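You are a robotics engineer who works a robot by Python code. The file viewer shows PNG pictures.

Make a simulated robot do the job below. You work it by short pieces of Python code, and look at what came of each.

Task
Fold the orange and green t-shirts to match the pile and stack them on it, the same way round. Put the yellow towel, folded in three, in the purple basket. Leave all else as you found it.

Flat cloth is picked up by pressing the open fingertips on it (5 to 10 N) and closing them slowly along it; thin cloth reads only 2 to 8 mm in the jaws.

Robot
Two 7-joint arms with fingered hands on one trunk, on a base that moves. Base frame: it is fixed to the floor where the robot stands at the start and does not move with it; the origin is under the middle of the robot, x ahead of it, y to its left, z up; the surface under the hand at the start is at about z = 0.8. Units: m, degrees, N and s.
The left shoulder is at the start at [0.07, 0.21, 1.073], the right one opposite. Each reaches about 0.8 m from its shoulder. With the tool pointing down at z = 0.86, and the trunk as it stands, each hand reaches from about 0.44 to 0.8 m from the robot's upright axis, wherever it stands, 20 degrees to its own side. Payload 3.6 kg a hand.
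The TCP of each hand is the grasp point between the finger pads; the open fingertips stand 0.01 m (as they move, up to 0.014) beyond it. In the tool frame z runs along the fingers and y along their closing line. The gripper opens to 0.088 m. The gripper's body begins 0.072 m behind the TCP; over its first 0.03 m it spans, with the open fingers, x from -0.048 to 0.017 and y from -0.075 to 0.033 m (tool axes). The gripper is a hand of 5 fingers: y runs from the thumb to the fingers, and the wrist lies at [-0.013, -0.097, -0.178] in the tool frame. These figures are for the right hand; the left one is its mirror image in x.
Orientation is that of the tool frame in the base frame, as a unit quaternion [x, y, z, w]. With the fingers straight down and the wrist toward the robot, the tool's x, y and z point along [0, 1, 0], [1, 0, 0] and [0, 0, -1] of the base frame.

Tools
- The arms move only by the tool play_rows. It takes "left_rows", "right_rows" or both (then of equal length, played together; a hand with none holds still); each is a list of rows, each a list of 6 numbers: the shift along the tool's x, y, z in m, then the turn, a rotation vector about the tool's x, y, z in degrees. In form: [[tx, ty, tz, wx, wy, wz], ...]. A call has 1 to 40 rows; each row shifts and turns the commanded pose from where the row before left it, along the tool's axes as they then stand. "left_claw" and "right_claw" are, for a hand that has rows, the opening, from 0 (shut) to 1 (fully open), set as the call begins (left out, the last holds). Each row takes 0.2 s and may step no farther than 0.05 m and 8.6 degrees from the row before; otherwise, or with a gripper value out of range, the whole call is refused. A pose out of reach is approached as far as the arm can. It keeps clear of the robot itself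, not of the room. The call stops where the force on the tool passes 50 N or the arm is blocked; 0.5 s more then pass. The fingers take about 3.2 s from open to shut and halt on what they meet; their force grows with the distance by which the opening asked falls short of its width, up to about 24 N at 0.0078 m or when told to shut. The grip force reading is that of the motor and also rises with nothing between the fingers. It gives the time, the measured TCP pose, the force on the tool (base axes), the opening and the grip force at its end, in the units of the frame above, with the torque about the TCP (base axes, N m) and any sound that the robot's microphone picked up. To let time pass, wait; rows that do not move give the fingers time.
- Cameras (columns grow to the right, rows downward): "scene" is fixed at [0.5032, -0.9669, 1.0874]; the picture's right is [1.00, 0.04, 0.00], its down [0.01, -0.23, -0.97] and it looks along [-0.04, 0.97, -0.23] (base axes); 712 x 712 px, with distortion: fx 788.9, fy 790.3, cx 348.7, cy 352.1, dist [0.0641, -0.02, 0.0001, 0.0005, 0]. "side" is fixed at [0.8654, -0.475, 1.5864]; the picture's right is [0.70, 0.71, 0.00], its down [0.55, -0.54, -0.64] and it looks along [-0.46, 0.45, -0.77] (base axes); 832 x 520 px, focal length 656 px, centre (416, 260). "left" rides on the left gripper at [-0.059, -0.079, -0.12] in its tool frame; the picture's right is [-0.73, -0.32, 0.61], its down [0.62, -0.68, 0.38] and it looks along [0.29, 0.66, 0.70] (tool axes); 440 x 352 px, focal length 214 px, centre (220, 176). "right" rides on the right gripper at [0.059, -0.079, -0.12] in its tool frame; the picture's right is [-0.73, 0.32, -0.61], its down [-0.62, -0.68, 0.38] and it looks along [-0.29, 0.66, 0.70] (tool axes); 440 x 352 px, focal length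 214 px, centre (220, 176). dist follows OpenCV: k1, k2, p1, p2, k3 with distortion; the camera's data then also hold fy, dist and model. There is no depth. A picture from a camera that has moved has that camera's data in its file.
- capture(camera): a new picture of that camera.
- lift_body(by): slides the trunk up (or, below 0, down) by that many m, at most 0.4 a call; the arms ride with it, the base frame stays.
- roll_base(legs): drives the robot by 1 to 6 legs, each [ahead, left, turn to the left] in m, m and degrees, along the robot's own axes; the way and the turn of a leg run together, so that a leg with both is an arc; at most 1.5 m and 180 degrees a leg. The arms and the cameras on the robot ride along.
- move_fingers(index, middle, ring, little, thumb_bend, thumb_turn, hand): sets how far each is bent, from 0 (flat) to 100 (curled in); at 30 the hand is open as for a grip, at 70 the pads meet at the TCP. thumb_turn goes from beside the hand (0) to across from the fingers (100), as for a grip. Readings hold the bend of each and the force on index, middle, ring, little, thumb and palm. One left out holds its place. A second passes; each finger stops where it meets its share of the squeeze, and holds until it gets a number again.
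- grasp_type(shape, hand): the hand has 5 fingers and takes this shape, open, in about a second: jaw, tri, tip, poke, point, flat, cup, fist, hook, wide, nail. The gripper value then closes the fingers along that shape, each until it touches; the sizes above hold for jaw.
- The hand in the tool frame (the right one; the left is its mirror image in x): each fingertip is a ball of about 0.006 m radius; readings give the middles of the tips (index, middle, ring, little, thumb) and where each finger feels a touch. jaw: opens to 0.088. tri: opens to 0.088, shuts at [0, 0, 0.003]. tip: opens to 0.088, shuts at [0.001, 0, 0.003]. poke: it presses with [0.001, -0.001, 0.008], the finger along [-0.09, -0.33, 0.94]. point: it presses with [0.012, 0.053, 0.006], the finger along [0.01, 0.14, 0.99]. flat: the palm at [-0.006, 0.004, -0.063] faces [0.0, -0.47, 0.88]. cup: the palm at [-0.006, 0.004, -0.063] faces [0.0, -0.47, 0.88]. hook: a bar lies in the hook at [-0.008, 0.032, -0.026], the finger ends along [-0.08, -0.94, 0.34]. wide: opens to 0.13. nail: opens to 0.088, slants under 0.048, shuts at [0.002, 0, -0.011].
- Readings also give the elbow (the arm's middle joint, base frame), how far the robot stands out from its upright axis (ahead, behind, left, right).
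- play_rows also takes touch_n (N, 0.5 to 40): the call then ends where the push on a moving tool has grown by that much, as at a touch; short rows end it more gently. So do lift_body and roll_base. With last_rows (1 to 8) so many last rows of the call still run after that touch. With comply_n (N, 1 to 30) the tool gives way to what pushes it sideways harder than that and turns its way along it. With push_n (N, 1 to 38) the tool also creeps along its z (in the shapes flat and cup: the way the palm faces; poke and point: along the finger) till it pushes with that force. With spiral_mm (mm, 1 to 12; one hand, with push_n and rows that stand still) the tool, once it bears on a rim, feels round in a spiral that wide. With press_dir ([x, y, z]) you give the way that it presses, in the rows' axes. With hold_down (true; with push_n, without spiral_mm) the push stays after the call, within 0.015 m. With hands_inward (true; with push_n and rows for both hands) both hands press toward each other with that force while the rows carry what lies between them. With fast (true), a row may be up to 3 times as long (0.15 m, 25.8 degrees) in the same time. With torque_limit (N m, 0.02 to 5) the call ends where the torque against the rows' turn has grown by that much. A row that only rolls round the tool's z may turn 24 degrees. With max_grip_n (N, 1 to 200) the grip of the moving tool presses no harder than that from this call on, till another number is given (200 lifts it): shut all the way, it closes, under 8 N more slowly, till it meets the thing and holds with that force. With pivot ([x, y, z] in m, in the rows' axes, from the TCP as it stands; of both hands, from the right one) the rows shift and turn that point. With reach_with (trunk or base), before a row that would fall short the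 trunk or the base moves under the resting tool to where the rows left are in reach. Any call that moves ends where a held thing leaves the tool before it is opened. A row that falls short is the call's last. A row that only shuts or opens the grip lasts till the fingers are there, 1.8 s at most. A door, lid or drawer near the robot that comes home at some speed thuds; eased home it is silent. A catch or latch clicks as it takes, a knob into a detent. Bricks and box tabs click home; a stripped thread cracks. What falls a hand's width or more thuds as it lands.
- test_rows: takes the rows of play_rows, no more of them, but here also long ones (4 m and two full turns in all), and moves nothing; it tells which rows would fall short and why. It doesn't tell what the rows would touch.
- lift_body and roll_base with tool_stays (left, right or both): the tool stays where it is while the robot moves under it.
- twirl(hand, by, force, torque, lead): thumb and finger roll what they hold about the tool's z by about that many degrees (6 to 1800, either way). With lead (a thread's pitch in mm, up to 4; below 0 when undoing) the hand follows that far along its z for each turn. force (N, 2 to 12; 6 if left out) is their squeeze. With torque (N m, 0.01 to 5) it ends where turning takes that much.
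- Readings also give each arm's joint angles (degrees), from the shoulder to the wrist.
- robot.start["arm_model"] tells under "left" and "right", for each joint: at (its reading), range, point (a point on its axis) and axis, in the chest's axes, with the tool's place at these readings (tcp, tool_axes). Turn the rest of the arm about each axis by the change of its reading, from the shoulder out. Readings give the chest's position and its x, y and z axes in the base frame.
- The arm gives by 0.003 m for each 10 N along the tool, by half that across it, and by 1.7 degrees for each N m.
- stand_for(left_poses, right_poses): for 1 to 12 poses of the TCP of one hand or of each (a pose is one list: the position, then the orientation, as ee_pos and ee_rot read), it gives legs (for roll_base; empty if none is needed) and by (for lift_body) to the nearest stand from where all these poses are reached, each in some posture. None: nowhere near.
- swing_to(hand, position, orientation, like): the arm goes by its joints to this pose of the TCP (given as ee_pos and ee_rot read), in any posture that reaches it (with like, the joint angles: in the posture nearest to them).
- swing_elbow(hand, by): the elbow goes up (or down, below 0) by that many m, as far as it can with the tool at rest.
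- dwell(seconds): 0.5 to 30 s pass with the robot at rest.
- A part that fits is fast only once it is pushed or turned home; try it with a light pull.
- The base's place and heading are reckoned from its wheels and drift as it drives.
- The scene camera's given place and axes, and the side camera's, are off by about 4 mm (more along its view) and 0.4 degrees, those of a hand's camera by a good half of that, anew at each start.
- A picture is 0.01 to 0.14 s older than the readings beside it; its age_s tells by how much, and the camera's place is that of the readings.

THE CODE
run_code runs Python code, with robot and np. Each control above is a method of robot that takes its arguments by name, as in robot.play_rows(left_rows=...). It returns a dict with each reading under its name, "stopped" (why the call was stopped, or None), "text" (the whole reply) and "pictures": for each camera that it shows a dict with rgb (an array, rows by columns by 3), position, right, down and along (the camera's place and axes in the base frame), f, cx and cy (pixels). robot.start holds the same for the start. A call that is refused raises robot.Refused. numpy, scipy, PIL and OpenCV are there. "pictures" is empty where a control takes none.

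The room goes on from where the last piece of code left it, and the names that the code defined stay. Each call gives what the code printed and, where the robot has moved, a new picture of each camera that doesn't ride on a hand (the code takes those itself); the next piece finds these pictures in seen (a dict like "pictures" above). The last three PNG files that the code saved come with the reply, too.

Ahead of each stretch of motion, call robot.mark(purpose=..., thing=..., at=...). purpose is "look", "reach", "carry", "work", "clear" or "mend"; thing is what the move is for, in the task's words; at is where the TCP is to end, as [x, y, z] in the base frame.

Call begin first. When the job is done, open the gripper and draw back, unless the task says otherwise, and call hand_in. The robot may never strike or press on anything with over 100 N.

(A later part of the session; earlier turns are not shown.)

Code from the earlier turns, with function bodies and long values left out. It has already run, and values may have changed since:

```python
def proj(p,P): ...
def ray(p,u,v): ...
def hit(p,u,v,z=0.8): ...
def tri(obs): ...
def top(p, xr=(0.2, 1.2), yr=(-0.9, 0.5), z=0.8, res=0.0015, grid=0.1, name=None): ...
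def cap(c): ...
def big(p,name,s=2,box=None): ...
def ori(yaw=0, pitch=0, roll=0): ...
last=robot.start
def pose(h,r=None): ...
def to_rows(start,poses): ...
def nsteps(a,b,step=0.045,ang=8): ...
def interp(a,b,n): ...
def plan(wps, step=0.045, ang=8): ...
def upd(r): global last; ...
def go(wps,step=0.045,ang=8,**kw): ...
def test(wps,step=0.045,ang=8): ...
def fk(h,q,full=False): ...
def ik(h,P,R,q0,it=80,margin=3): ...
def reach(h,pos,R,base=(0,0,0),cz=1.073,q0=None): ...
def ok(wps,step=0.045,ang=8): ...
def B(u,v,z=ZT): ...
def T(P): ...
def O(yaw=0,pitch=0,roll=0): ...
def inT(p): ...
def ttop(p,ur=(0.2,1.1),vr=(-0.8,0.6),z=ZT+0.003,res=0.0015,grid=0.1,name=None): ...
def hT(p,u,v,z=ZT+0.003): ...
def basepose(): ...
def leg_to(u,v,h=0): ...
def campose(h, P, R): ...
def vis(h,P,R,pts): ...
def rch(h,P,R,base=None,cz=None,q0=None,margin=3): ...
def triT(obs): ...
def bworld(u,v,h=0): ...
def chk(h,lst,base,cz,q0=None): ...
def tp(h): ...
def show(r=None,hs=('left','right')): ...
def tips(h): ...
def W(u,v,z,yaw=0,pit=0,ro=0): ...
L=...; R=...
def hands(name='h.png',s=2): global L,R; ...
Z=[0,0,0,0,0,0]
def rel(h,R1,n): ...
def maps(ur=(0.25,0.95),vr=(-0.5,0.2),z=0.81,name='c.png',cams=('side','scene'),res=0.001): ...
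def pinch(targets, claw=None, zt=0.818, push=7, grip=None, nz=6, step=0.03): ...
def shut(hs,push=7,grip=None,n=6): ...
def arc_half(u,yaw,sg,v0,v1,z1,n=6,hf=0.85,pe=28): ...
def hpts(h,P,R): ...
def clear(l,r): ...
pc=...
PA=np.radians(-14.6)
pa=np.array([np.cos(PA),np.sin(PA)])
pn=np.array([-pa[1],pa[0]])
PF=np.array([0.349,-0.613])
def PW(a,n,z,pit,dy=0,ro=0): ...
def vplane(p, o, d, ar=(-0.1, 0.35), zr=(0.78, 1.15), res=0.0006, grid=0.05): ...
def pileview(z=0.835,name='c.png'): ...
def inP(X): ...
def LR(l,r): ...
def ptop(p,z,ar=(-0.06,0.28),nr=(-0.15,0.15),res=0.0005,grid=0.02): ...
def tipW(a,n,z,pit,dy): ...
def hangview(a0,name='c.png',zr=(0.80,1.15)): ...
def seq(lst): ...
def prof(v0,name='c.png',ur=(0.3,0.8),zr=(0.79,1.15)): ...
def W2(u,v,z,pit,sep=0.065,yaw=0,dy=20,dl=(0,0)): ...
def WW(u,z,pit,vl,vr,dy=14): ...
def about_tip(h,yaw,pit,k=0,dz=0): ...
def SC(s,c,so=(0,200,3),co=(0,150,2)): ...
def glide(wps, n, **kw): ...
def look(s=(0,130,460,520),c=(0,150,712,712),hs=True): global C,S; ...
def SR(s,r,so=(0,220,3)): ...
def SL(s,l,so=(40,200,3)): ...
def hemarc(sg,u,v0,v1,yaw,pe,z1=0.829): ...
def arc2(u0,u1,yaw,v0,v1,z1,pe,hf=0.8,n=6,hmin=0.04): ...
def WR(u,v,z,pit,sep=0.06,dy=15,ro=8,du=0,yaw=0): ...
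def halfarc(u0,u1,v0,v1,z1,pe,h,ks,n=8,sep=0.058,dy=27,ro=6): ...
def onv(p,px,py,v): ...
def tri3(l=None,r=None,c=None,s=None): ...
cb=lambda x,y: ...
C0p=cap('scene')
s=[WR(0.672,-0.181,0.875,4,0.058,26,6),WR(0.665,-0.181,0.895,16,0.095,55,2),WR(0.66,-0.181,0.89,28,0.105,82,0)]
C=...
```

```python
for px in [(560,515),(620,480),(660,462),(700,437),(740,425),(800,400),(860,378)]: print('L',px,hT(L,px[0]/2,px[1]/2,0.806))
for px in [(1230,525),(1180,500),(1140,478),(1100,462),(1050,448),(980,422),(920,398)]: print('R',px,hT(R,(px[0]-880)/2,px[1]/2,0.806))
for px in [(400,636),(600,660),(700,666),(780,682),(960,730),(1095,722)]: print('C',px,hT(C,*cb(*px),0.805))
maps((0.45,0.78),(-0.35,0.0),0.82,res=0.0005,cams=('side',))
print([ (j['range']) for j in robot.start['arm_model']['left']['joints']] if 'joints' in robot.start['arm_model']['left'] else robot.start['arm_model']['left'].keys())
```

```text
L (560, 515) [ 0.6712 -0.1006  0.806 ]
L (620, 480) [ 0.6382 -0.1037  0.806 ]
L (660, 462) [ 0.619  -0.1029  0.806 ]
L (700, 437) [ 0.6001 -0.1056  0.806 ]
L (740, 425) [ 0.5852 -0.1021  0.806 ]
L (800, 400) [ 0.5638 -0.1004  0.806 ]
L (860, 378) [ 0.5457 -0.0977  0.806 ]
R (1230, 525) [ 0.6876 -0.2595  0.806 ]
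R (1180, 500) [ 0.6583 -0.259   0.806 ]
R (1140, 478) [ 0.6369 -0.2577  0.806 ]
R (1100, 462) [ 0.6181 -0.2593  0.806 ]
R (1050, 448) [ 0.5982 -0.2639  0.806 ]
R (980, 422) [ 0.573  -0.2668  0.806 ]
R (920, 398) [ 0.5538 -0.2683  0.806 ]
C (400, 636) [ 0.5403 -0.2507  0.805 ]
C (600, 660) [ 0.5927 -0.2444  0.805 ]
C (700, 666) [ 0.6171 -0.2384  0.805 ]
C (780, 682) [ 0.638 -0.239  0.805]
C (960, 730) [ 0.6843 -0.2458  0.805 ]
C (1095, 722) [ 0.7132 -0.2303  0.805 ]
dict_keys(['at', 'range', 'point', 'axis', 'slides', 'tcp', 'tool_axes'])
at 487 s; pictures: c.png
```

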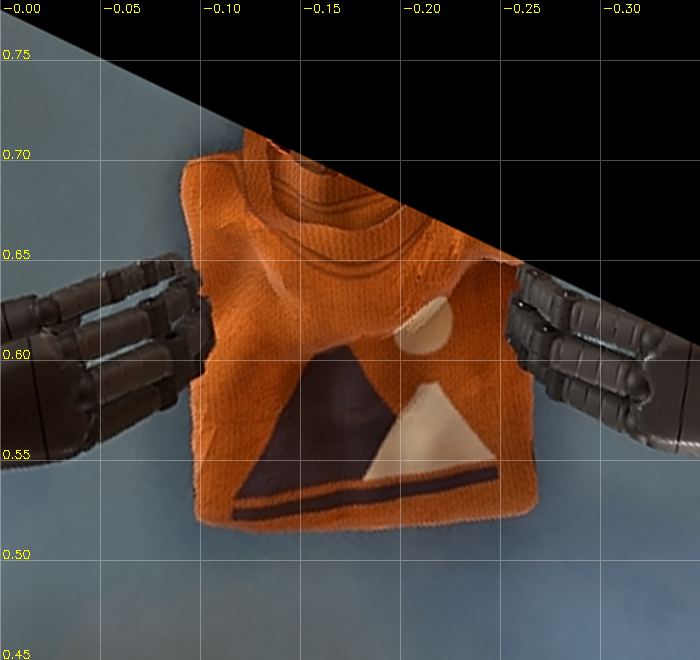

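```python
print(robot.start['arm_model']['left']['range'])
robot.mark(purpose='reach',thing='folded orange t-shirt, its two sides',at=list(B(0.635,-0.11,0.825)))
s=[WR(0.638,-0.181,0.865,28,0.082,80,0),WR(0.635,-0.181,0.84,28,0.074,80,0),WR(0.635,-0.181,0.826,28,0.072,80,0)]
s2=[WR(0.635,-0.181,0.8135,28,0.048,80,0)]
print([clear(x['left'],x['right']) for x in s+s2])
if ok(seq(s+s2),0.015):
    go(seq(s),0.015,left_claw=0.6,right_claw=0.6)
    print(tips('left'),tips('right'));hands()
```

```text
[[-66.0, 170.0], [-23.0, 147.0], [-147.0, 147.0], [2.0, 144.0], [-164.0, 164.0], [-81.0, 81.0], [-172.0, 172.0]]
[0.137, 0.121, 0.117, 0.069]
t 489.1 stopped None base [ 0.1   -0.194 -0.05 ] cz 1.2436
  left [ 0.6351 -0.1096  0.8258] F [ 0.1 -1.5  0.5] open 0.0532 g 0.0 ff [0.0, 0.0, 0.0, 0.0, 1.0, 0.0] q [45, 33, -68, 63, 134, -47, -97]
  right [ 0.6344 -0.2534  0.8259] F [ 1.8 -2.2  1.3] open 0.053 g 0.2 ff [0.1, 0.0, 0.1, 0.0, 2.2, 0.0] q [46, 32, -71, 64, 135, -45, -96]
[[ 0.6353 -0.1397  0.8375]
 [ 0.6492 -0.1367  0.8385]
 [ 0.6626 -0.1338  0.8412]
 [ 0.6751 -0.128   0.8504]
 [ 0.6309 -0.0825  0.8076]] [[ 0.6348 -0.2226  0.8368]
 [ 0.648  -0.2259  0.8378]
 [ 0.6624 -0.2288  0.8407]
 [ 0.6748 -0.2335  0.8507]
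 [ 0.6295 -0.2811  0.8085]]
at 489 s; pictures: scene, side, h.png
```

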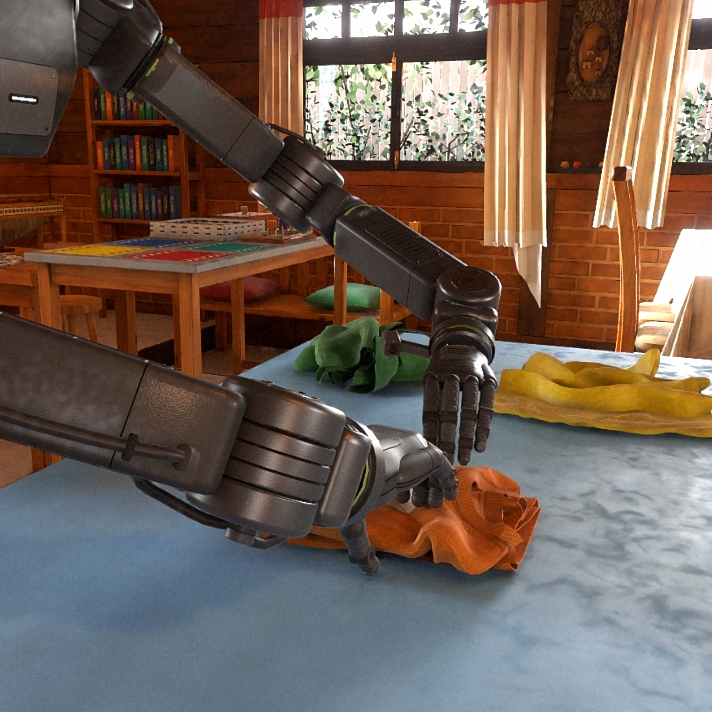

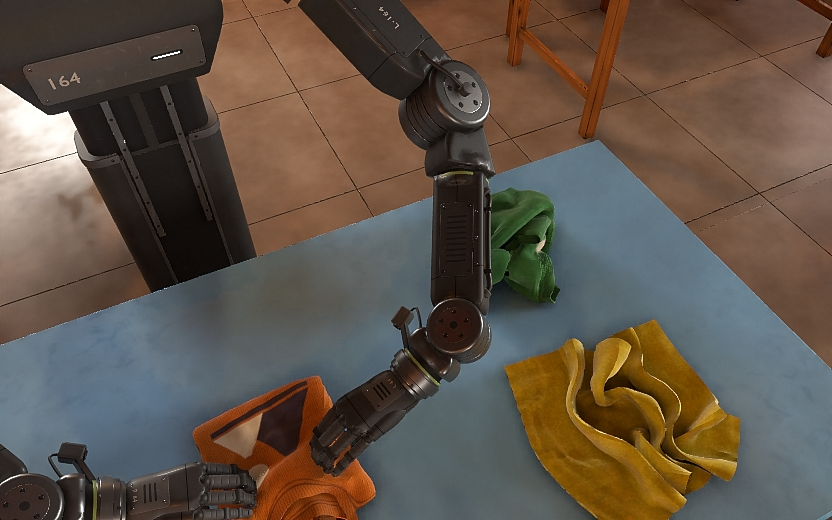

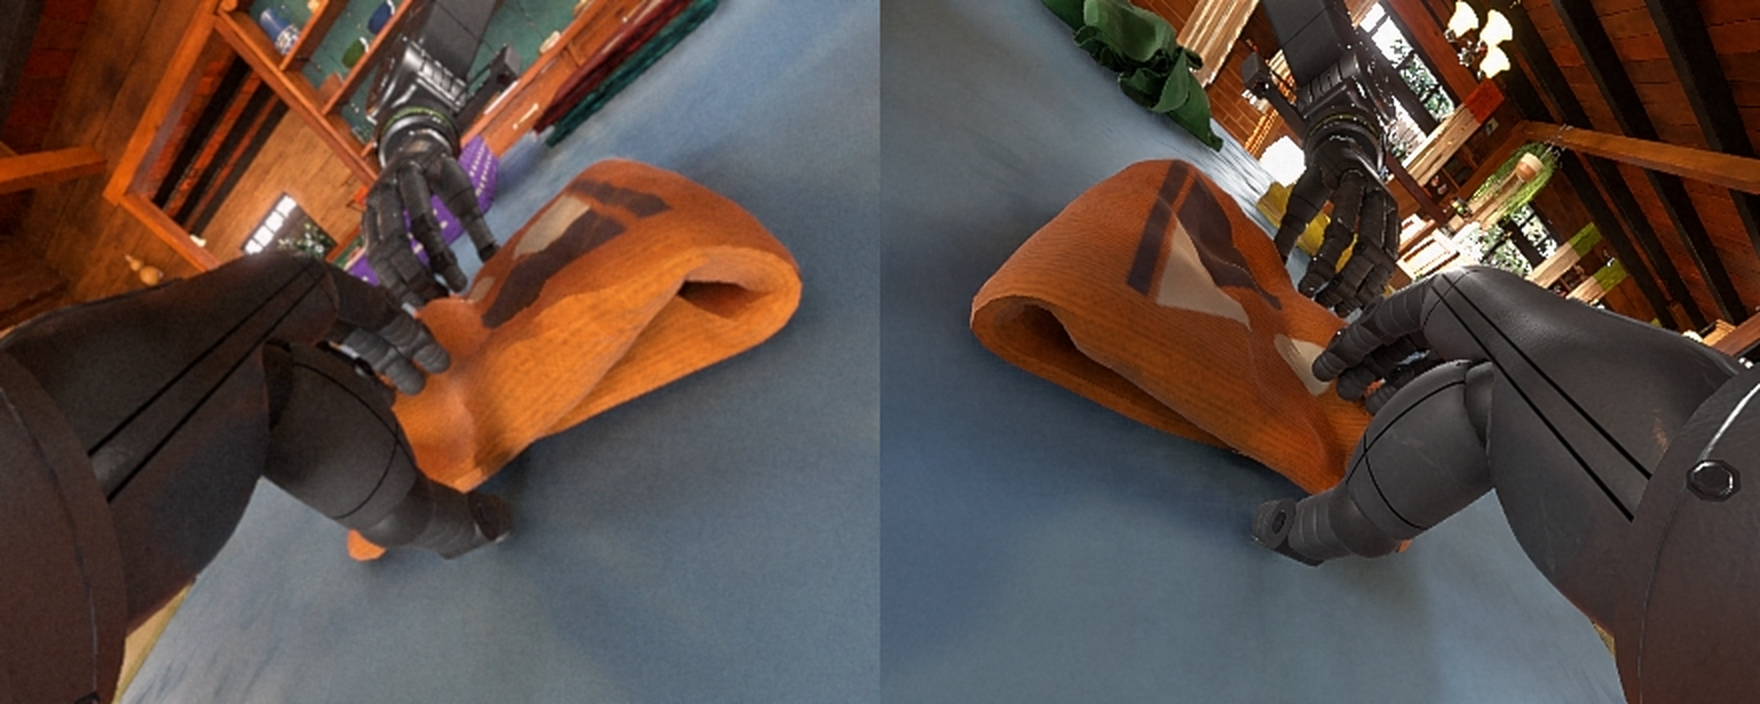

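```python
glide(WR(0.635,-0.181,0.826,28,0.062,80,0),3)
glide(WR(0.635,-0.181,0.8155,28,0.044,80,0),10,left_claw=0,right_claw=0,max_grip_n=14,touch_n=22)
print(tips('left'),tips('right'))
if last['left_grip force' if 'left_grip force' in last else [k for k in last if 'grip' in k and k.startswith('left')][0]]<8:
    upd(robot.play_rows(left_rows=[Z]*3,right_rows=[Z]*3));show()
hands()
```

```text
t 490.1 stopped None base [ 0.1   -0.194 -0.05 ] cz 1.2435
  left [ 0.6348 -0.1189  0.826 ] F [ 0.5 -1.3  0. ] open 0.0532 g 0.1 ff [0.0, 0.1, 0.1, 0.0, 0.0, 0.0] q [45, 32, -69, 63, 133, -46, -96]
  right [ 0.6352 -0.2436  0.8261] F [ 0.5 -2.9  2.4] open 0.053 g 0.0 ff [0.0, 0.0, 0.0, 0.0, 3.2, 0.0] q [46, 31, -71, 63, 134, -44, -95]
t 492.9 stopped None base [ 0.1   -0.194 -0.05 ] cz 1.2435
  left [ 0.6349 -0.1363  0.8181] F [-0.8 -0.6  7.9] open 0.0 g 14.3 ff [0.0, 0.1, 0.0, 0.0, 0.1, 0.1] q [44, 29, -69, 61, 132, -45, -96]
  right [ 0.6358 -0.2249  0.818 ] F [ 2.6 -3.1  6.6] open 0.0 g 14.4 ff [0.1, 0.1, 0.1, 0.0, 0.4, 0.0] q [45, 28, -71, 61, 133, -43, -96]
[[ 0.6311 -0.142   0.8157]
 [ 0.6446 -0.1395  0.8165]
 [ 0.6592 -0.1325  0.8174]
 [ 0.669  -0.1257  0.8276]
 [ 0.6342 -0.1252  0.8097]] [[ 0.6299 -0.2183  0.8161]
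 [ 0.6457 -0.2216  0.8155]
 [ 0.6604 -0.2273  0.8178]
 [ 0.6708 -0.2366  0.8262]
 [ 0.6343 -0.2341  0.8091]]
at 494 s; pictures: scene, side, h.png
```

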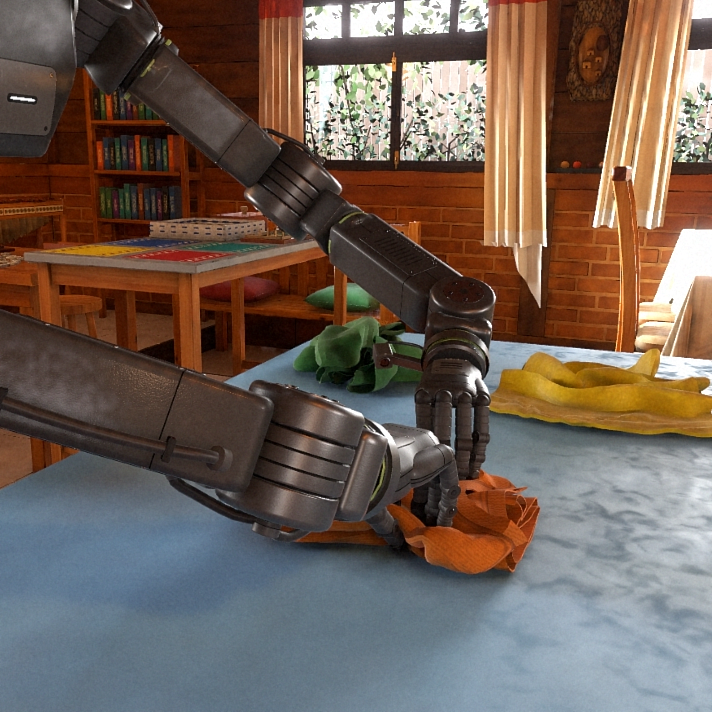

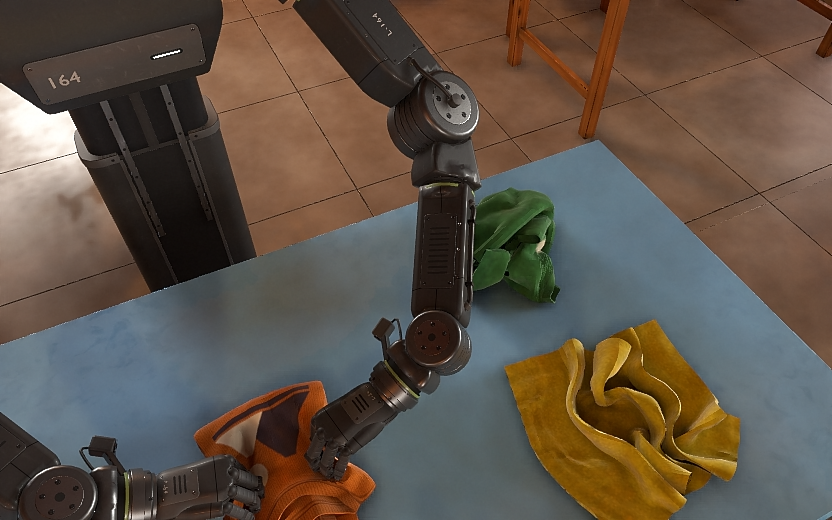

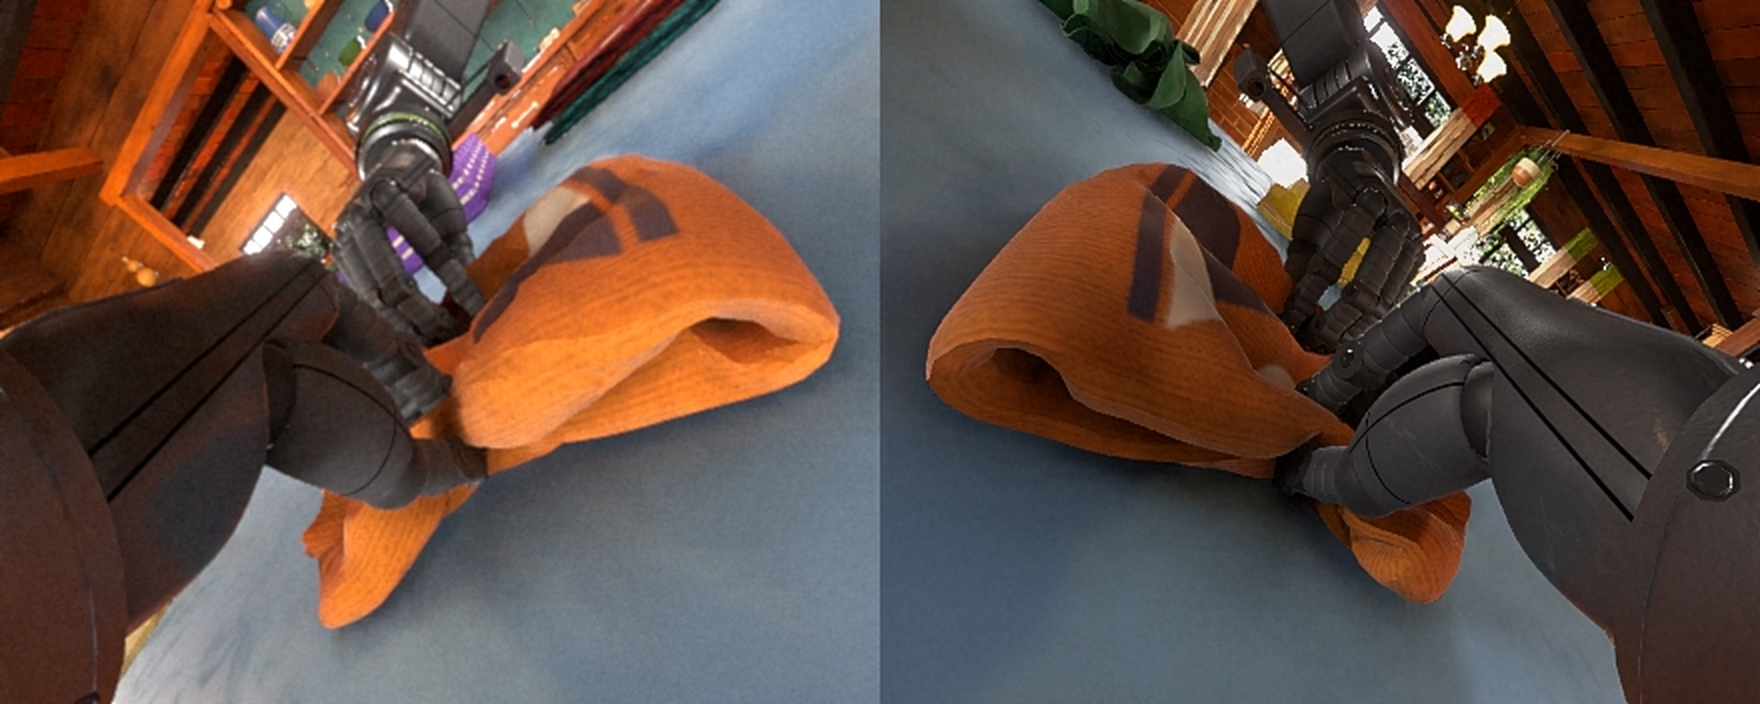

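```python
robot.mark(purpose='carry',thing='folded orange t-shirt',at=list(B(0.635,-0.135,0.86)))
go(seq([WR(0.635,-0.181,0.86,28,0.046,80,0)]),0.012)
hands();C=cap('scene');big(C,'b.png',3,(150,330,600,610))
```

```text
t 495.3 stopped None base [ 0.1   -0.194 -0.05 ] cz 1.243
  left [ 0.6355 -0.1362  0.8563] F [-0.3 -1.5 -0.9] open 0.0 g 14.0 ff [0.1, 0.0, 0.1, 0.0, 0.0, 0.1] q [48, 34, -72, 70, 131, -42, -89]
  right [ 0.6344 -0.2257  0.857 ] F [ 1.7 -1.8 -1.4] open 0.0 g 13.8 ff [0.0, 0.0, 0.0, 0.0, 0.0, 0.0] q [50, 33, -75, 71, 132, -39, -88]
at 496 s; pictures: scene, side, h.png, b.png
```

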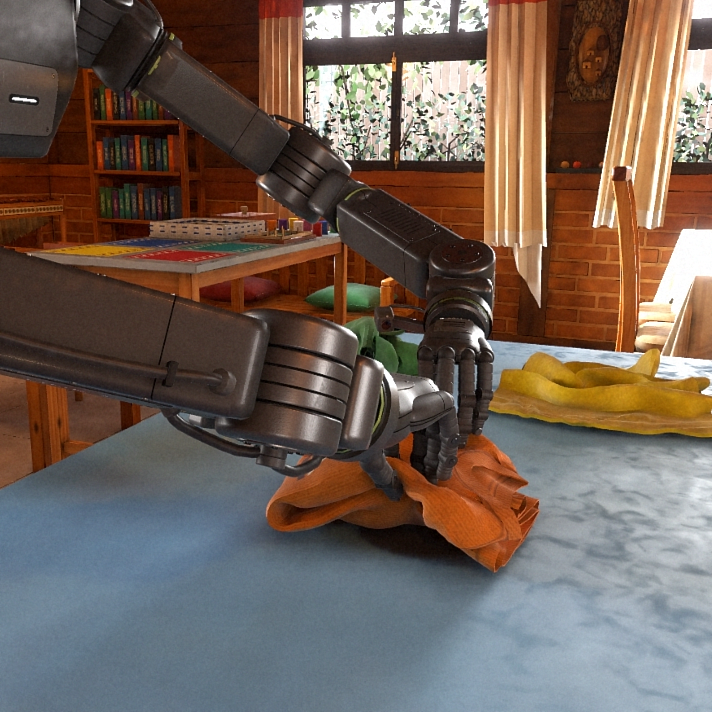

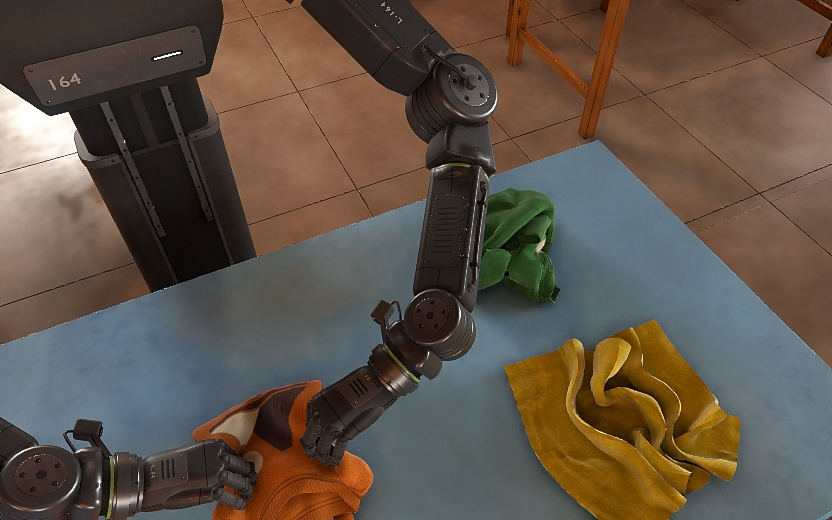

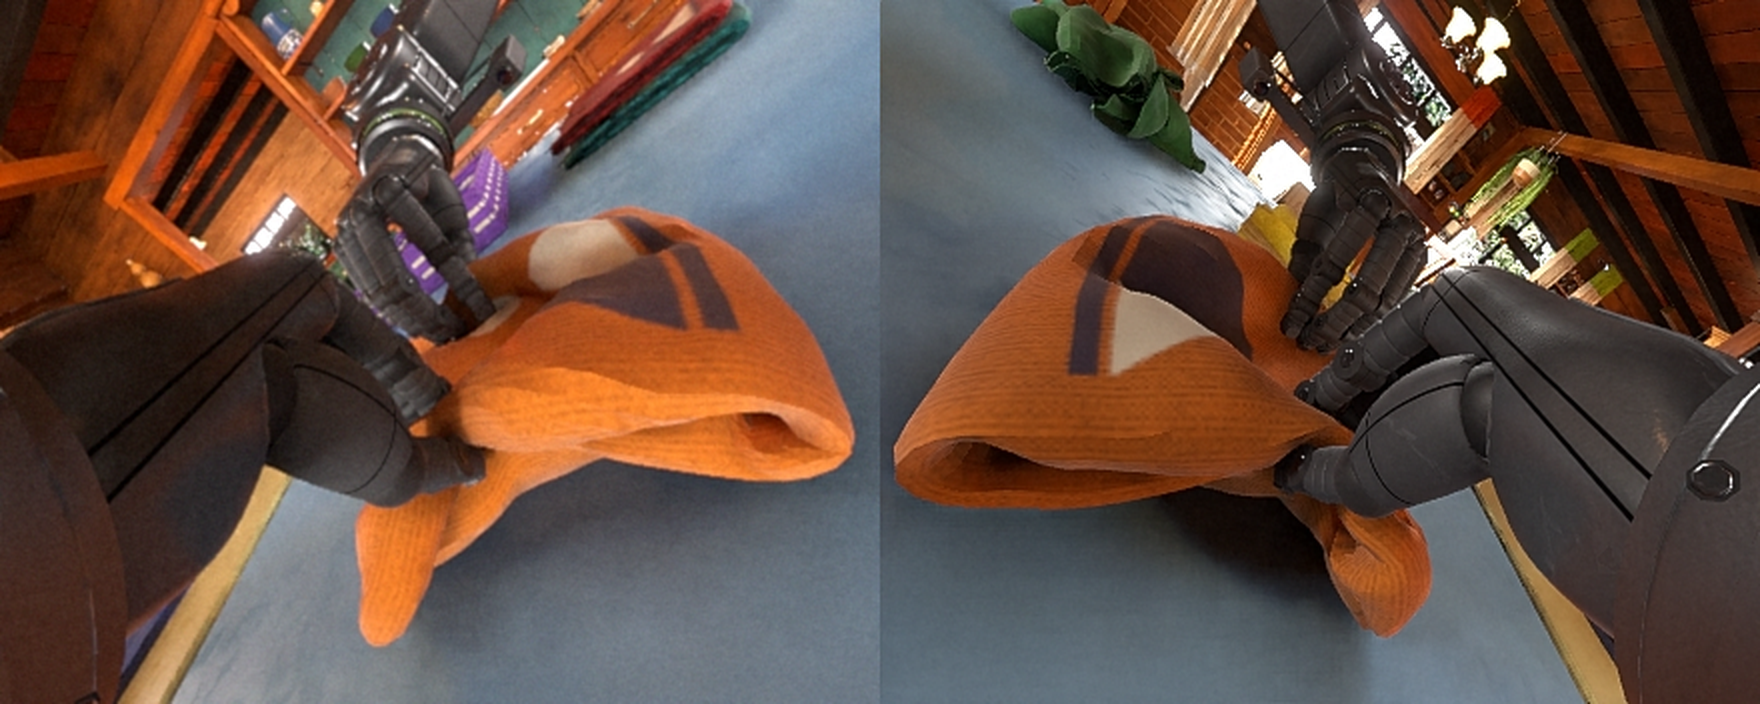

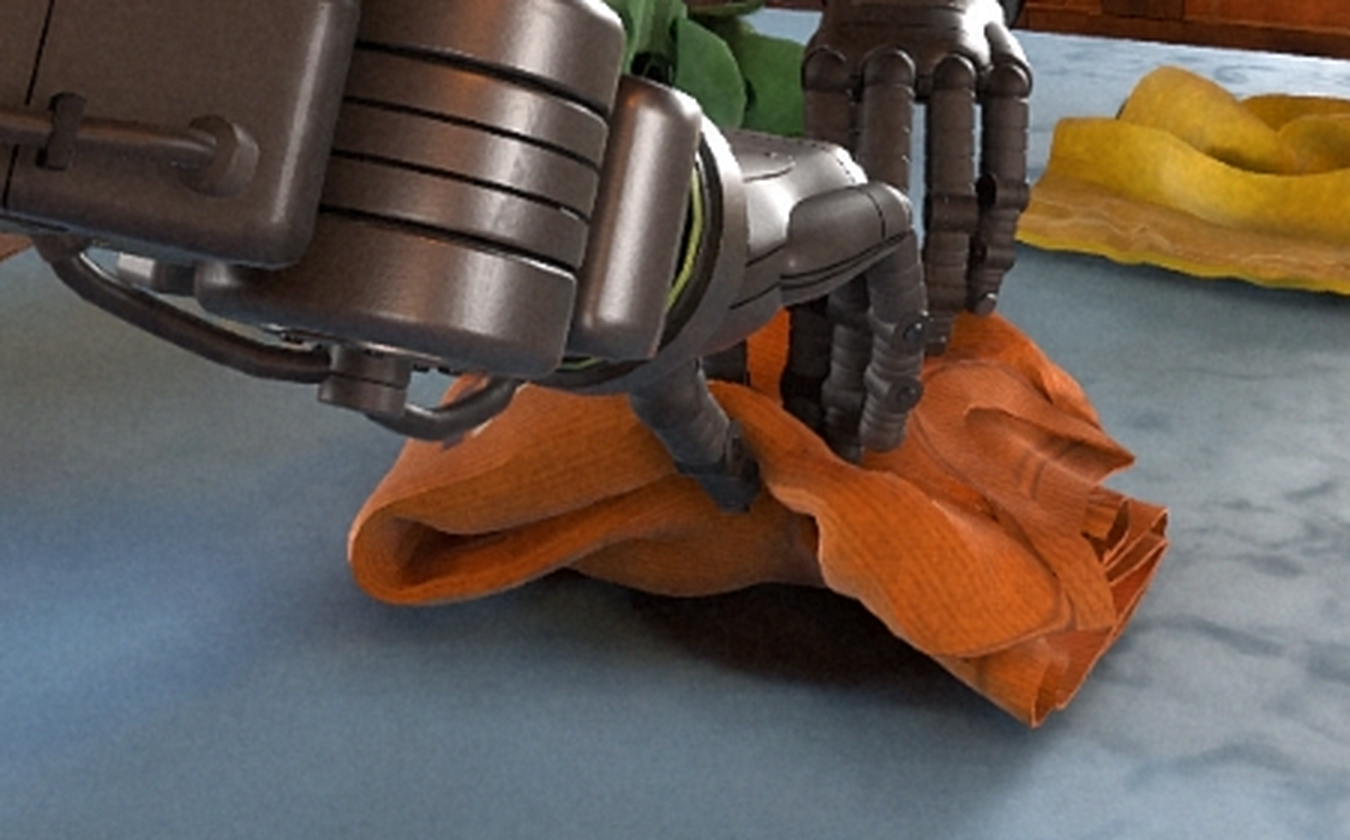

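```python
print(PF,pa,pn,PA)
robot.mark(purpose='carry',thing='folded orange t-shirt, to the pile',at=list(B(0.468,-0.646,0.87)))
s=[WR(0.625,-0.182,0.93,28,0.046,80,0),WR(0.525,-0.19,0.975,28,0.046,80,0)]
if ok(seq(s),0.025):
    go(seq(s),0.025)
    C=cap('scene');big(C,'b.png',3,(100,230,550,510));hands()
print(leg_to(0.058,-0.54,-14.6))
```

```text
[ 0.349 -0.613] [ 0.96770917 -0.25206936] [0.25206936 0.96770917] -0.25481807079117214
t 497.9 stopped None base [ 0.1   -0.194 -0.05 ] cz 1.243
  left [ 0.5256 -0.1441  0.9749] F [ 0.2 -1.8  0. ] open 0.0 g 14.4 ff [0.0, 0.1, 0.0, 0.0, 0.0, 0.1] q [61, 56, -85, 115, 116, -23, -55]
  right [ 0.5261 -0.2362  0.9751] F [ 2.  -1.5 -1.8] open 0.0 g 13.7 ff [0.1, 0.0, 0.1, 0.0, 0.0, 0.0] q [63, 56, -87, 116, 117, -23, -55]
[0.0023350803881375974, -0.34958627531819486, -14.549999999999999]
at 499 s; pictures: scene, side, b.png, h.png
```

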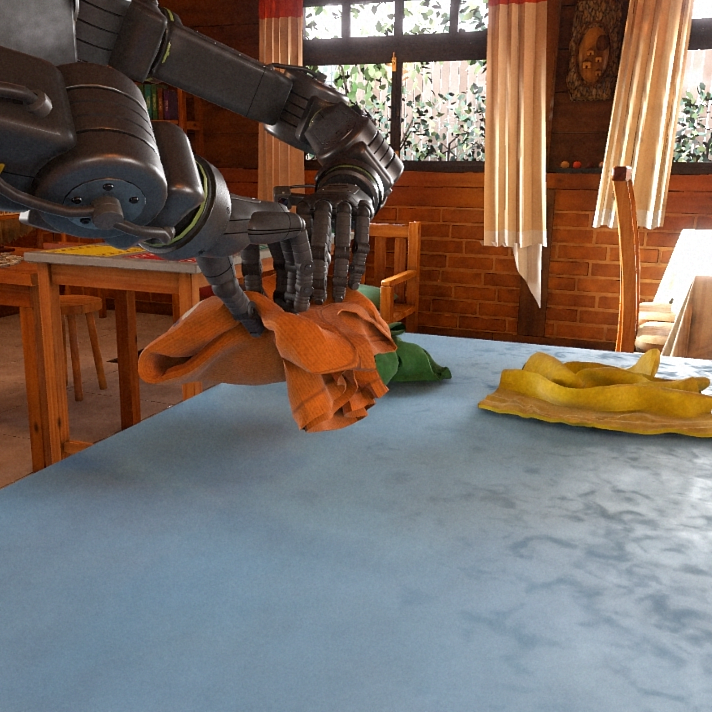

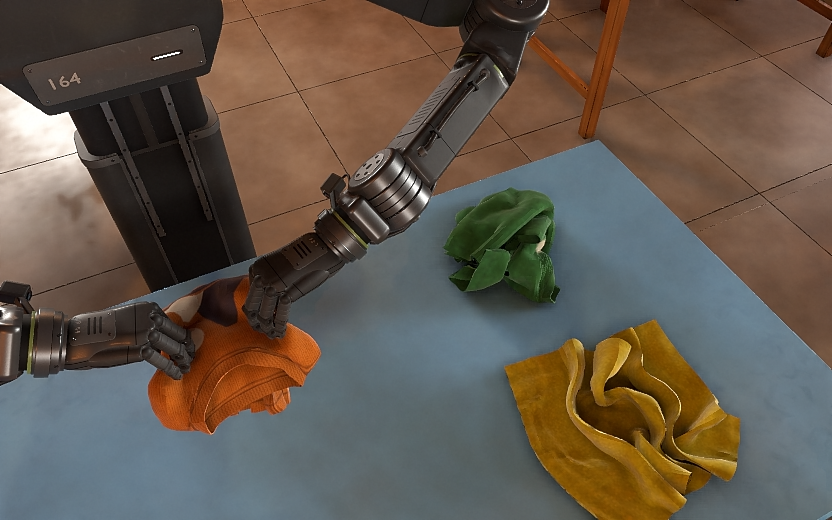

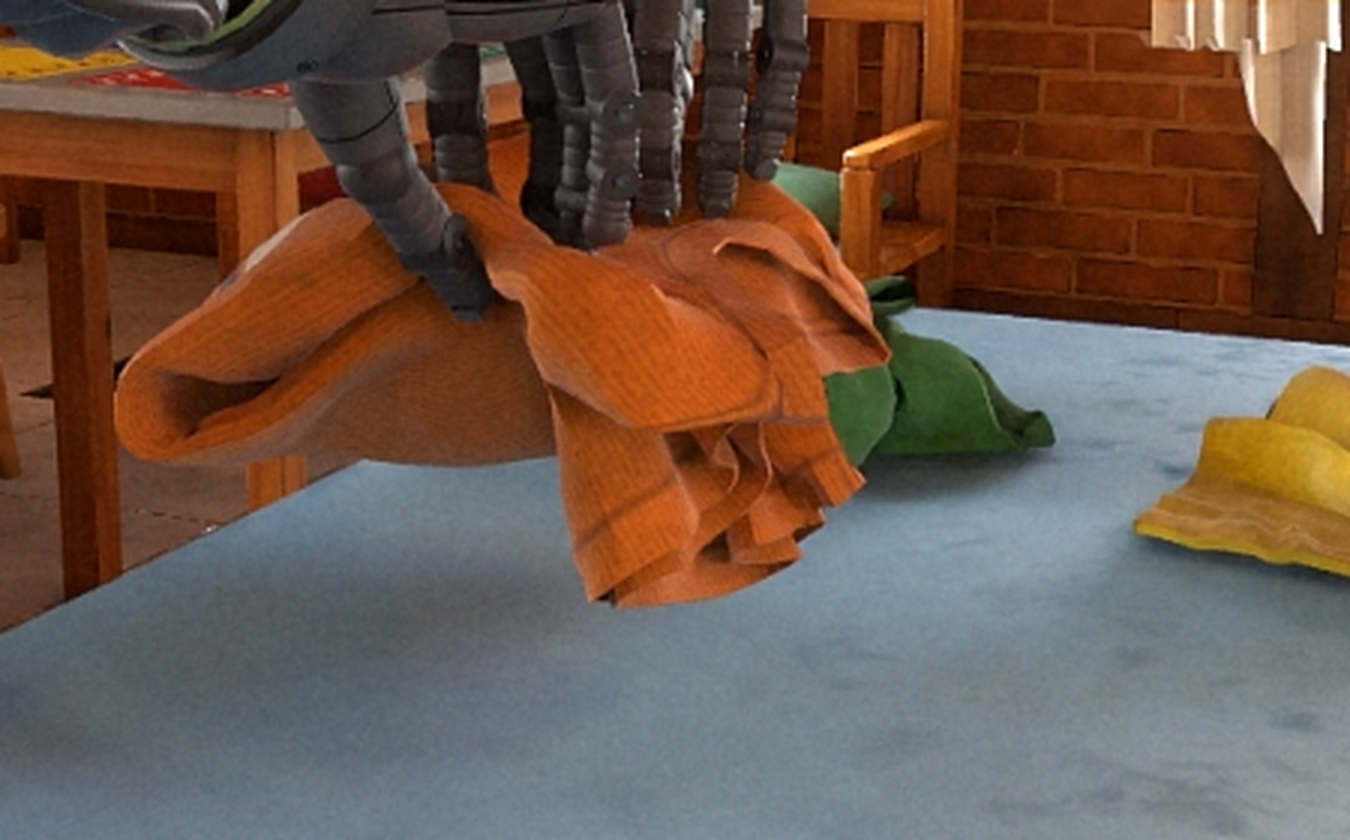

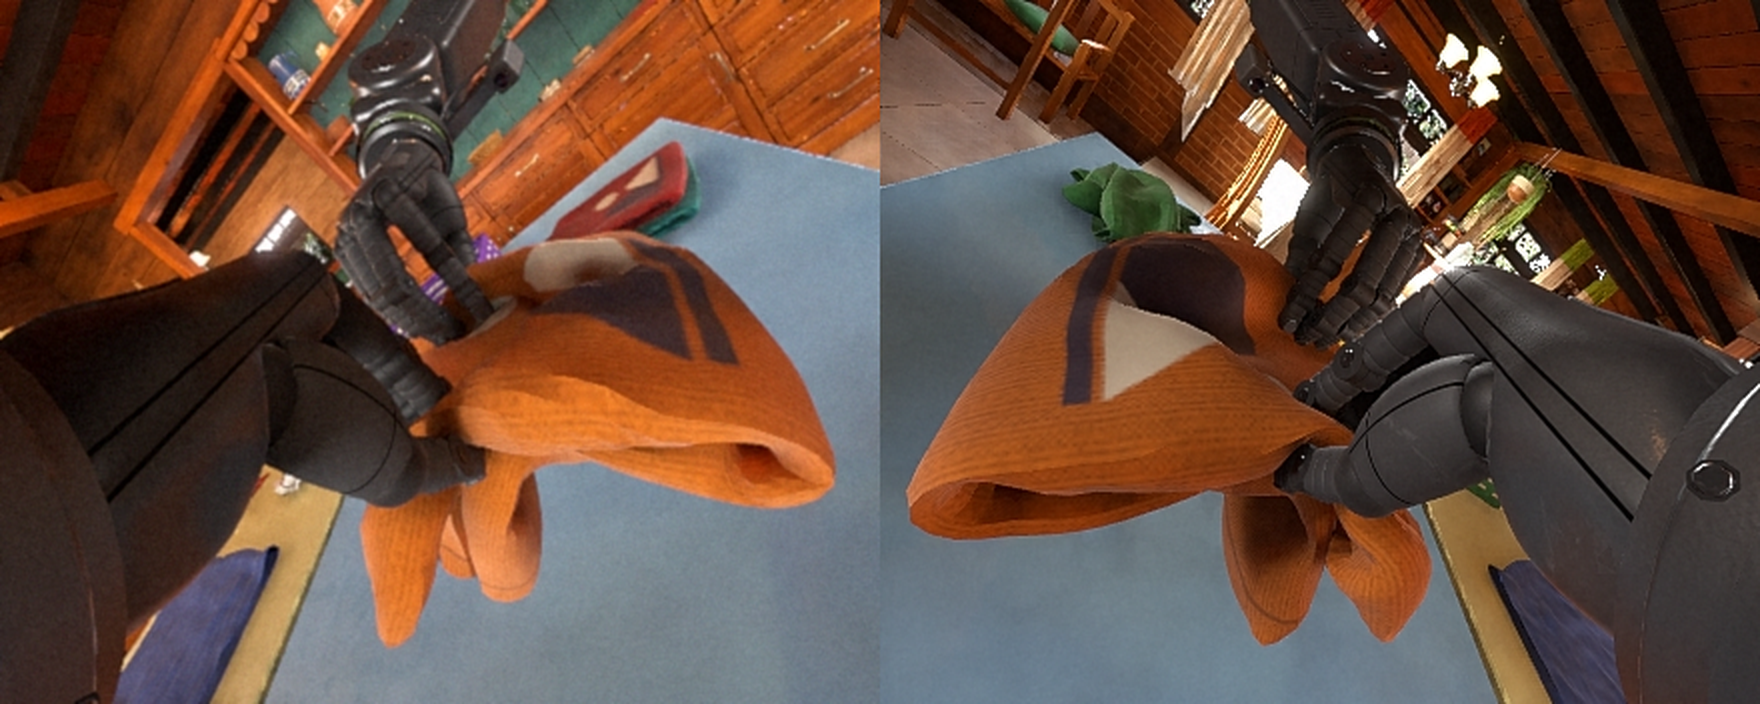

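```python
upd(robot.roll_base(legs=[leg_to(0.058,-0.54,-14.6)]));show()
print(inP(tp('left')),inP(tp('right')))
hands()
```

```text
t 501.3 stopped None base [  0.062  -0.526 -14.75 ] cz 1.2429
  left [ 0.4823 -0.5891  0.9751] F [-0.5 -2.1 -1.1] open 0.0 g 13.6 ff [0.0, 0.0, 0.0, 0.0, 0.0, 0.1] q [61, 56, -85, 115, 116, -23, -55]
  right [ 0.4594 -0.6778  0.9755] F [ 1.  -2.5 -0.9] open 0.0 g 13.9 ff [0.0, 0.0, 0.0, 0.1, 0.0, 0.0] q [63, 56, -87, 116, 117, -23, -55]
[0.123  0.0567 0.9751] [ 0.1232 -0.0349  0.9755]
at 502 s; pictures: scene, side, h.png
```

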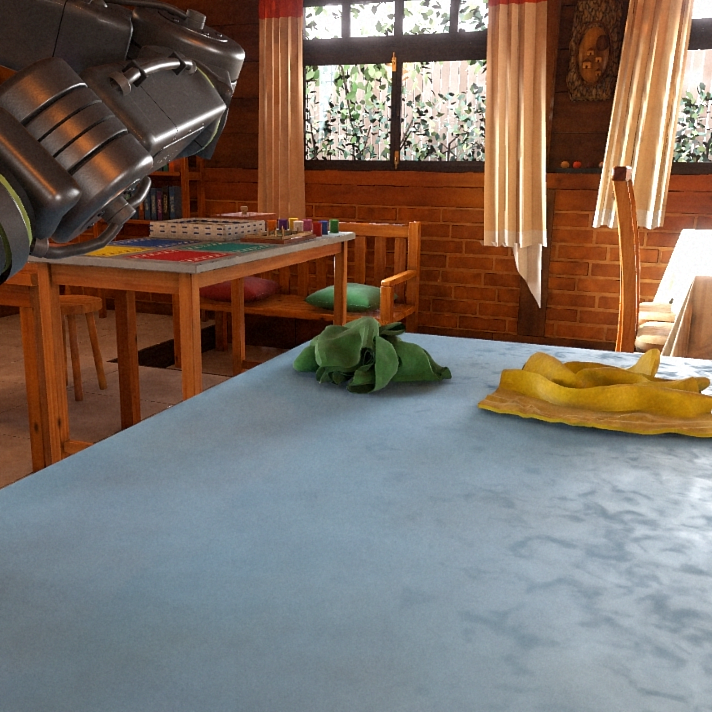

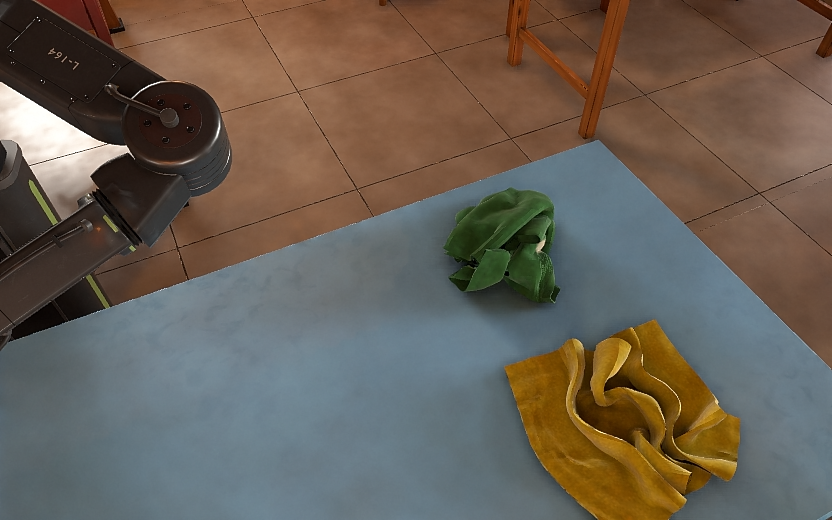

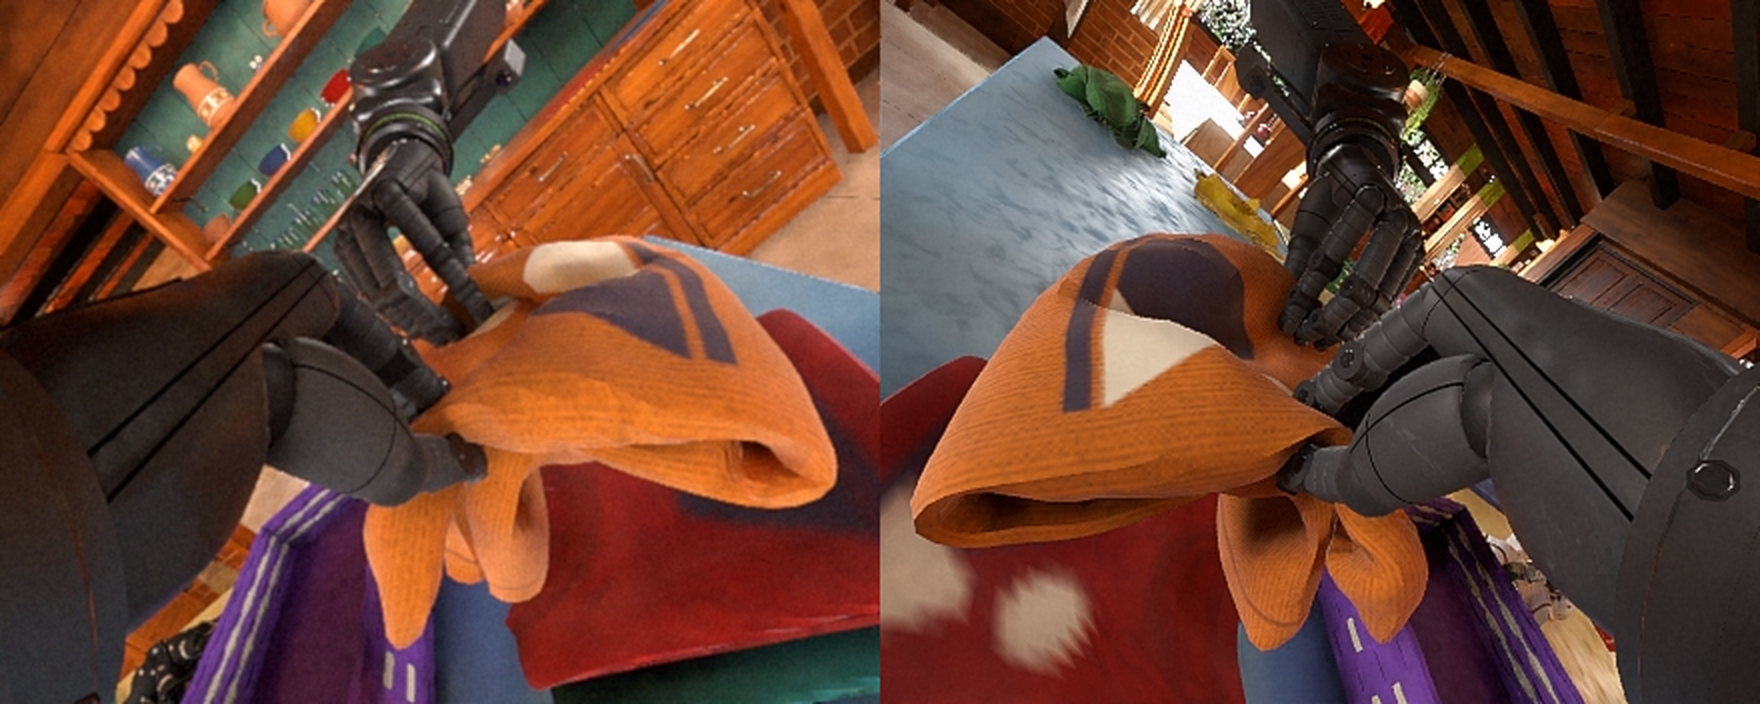

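```python
from PIL import Image
def pv(z=0.838,name='c.png',ar=(-0.06,0.28),nr=(-0.15,0.15)):
    a=ptop(L,z,ar,nr);b=ptop(R,z,ar,nr)
    Image.fromarray(np.hstack([np.array(a),np.array(b)])).save(name)
pv()
for px in [(535,688),(770,312),(510,615),(700,657),(870,630)]: print('L',px,inP(hT(L,px[0]/2,px[1]/2,0.835)))
for px in [(968,357),(885,395)]: print('R',px,inP(hT(R,(px[0]-880)/2,px[1]/2,0.835)))
print([np.round(inP(np.r_[q,0]),3) for q in pc])
```

```text
L (535, 688) [0.1961 0.0692 0.835 ]
L (770, 312) [-0.     -0.0983  0.835 ]
L (510, 615) [0.2113 0.0299 0.835 ]
L (700, 657) [0.1131 0.0725 0.835 ]
L (870, 630) [0.0552 0.0763 0.835 ]
R (968, 357) [0.0106 0.0719 0.835 ]
R (885, 395) [-0.0016  0.0278  0.835 ]
[array([0.002, 0.085, 0.828]), array([-0.002, -0.085,  0.828]), array([ 0.186, -0.09 ,  0.833]), array([0.187, 0.09 , 0.833]), array([0.209, 0.047, 0.833]), array([ 0.21 , -0.05 ,  0.833])]
at 502 s; pictures: c.png
```

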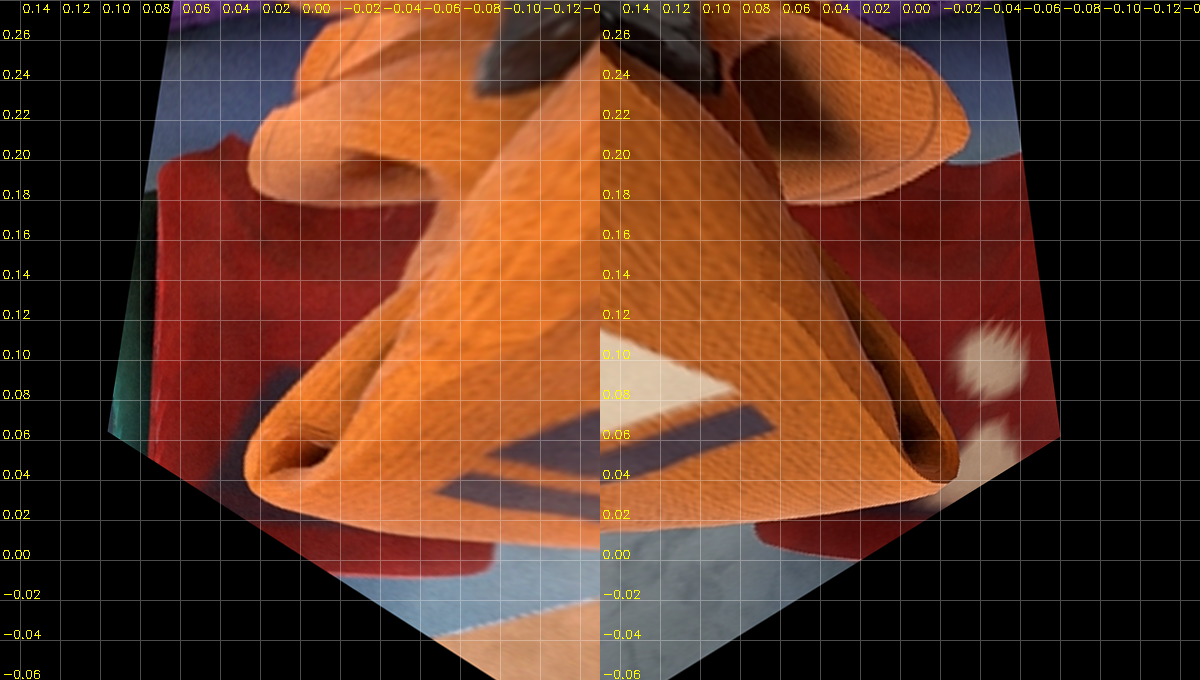

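```python
def PS(a,n,z,pit=28,sep=0.046,dy=80,yaw=-16):
    p=PF+a*pa+n*pn;return WR(p[0],p[1],z,pit,sep,dy,0,0,yaw)
s=[PS(0.172,-0.012,0.945),PS(0.172,-0.013,0.918),PS(0.15,-0.013,0.902),PS(0.135,-0.013,0.892)]
if ok(seq(s),0.012):
    go(seq(s),0.012);hands()
```

```text
t 505.0 stopped None base [  0.062  -0.526 -14.75 ] cz 1.243
  left [ 0.4889 -0.6179  0.8923] F [ 0.4 -1.5  0. ] open 0.0 g 13.8 ff [0.0, 0.0, 0.0, 0.0, 0.0, 0.0] q [50, 46, -82, 101, 120, -24, -70]
  right [ 0.4627 -0.7066  0.8919] F [ 1.2 -1.9 -1. ] open 0.0 g 14.2 ff [0.1, 0.1, 0.1, 0.0, 0.1, 0.0] q [46, 53, -78, 103, 127, -27, -79]
at 506 s; pictures: scene, side, h.png
```

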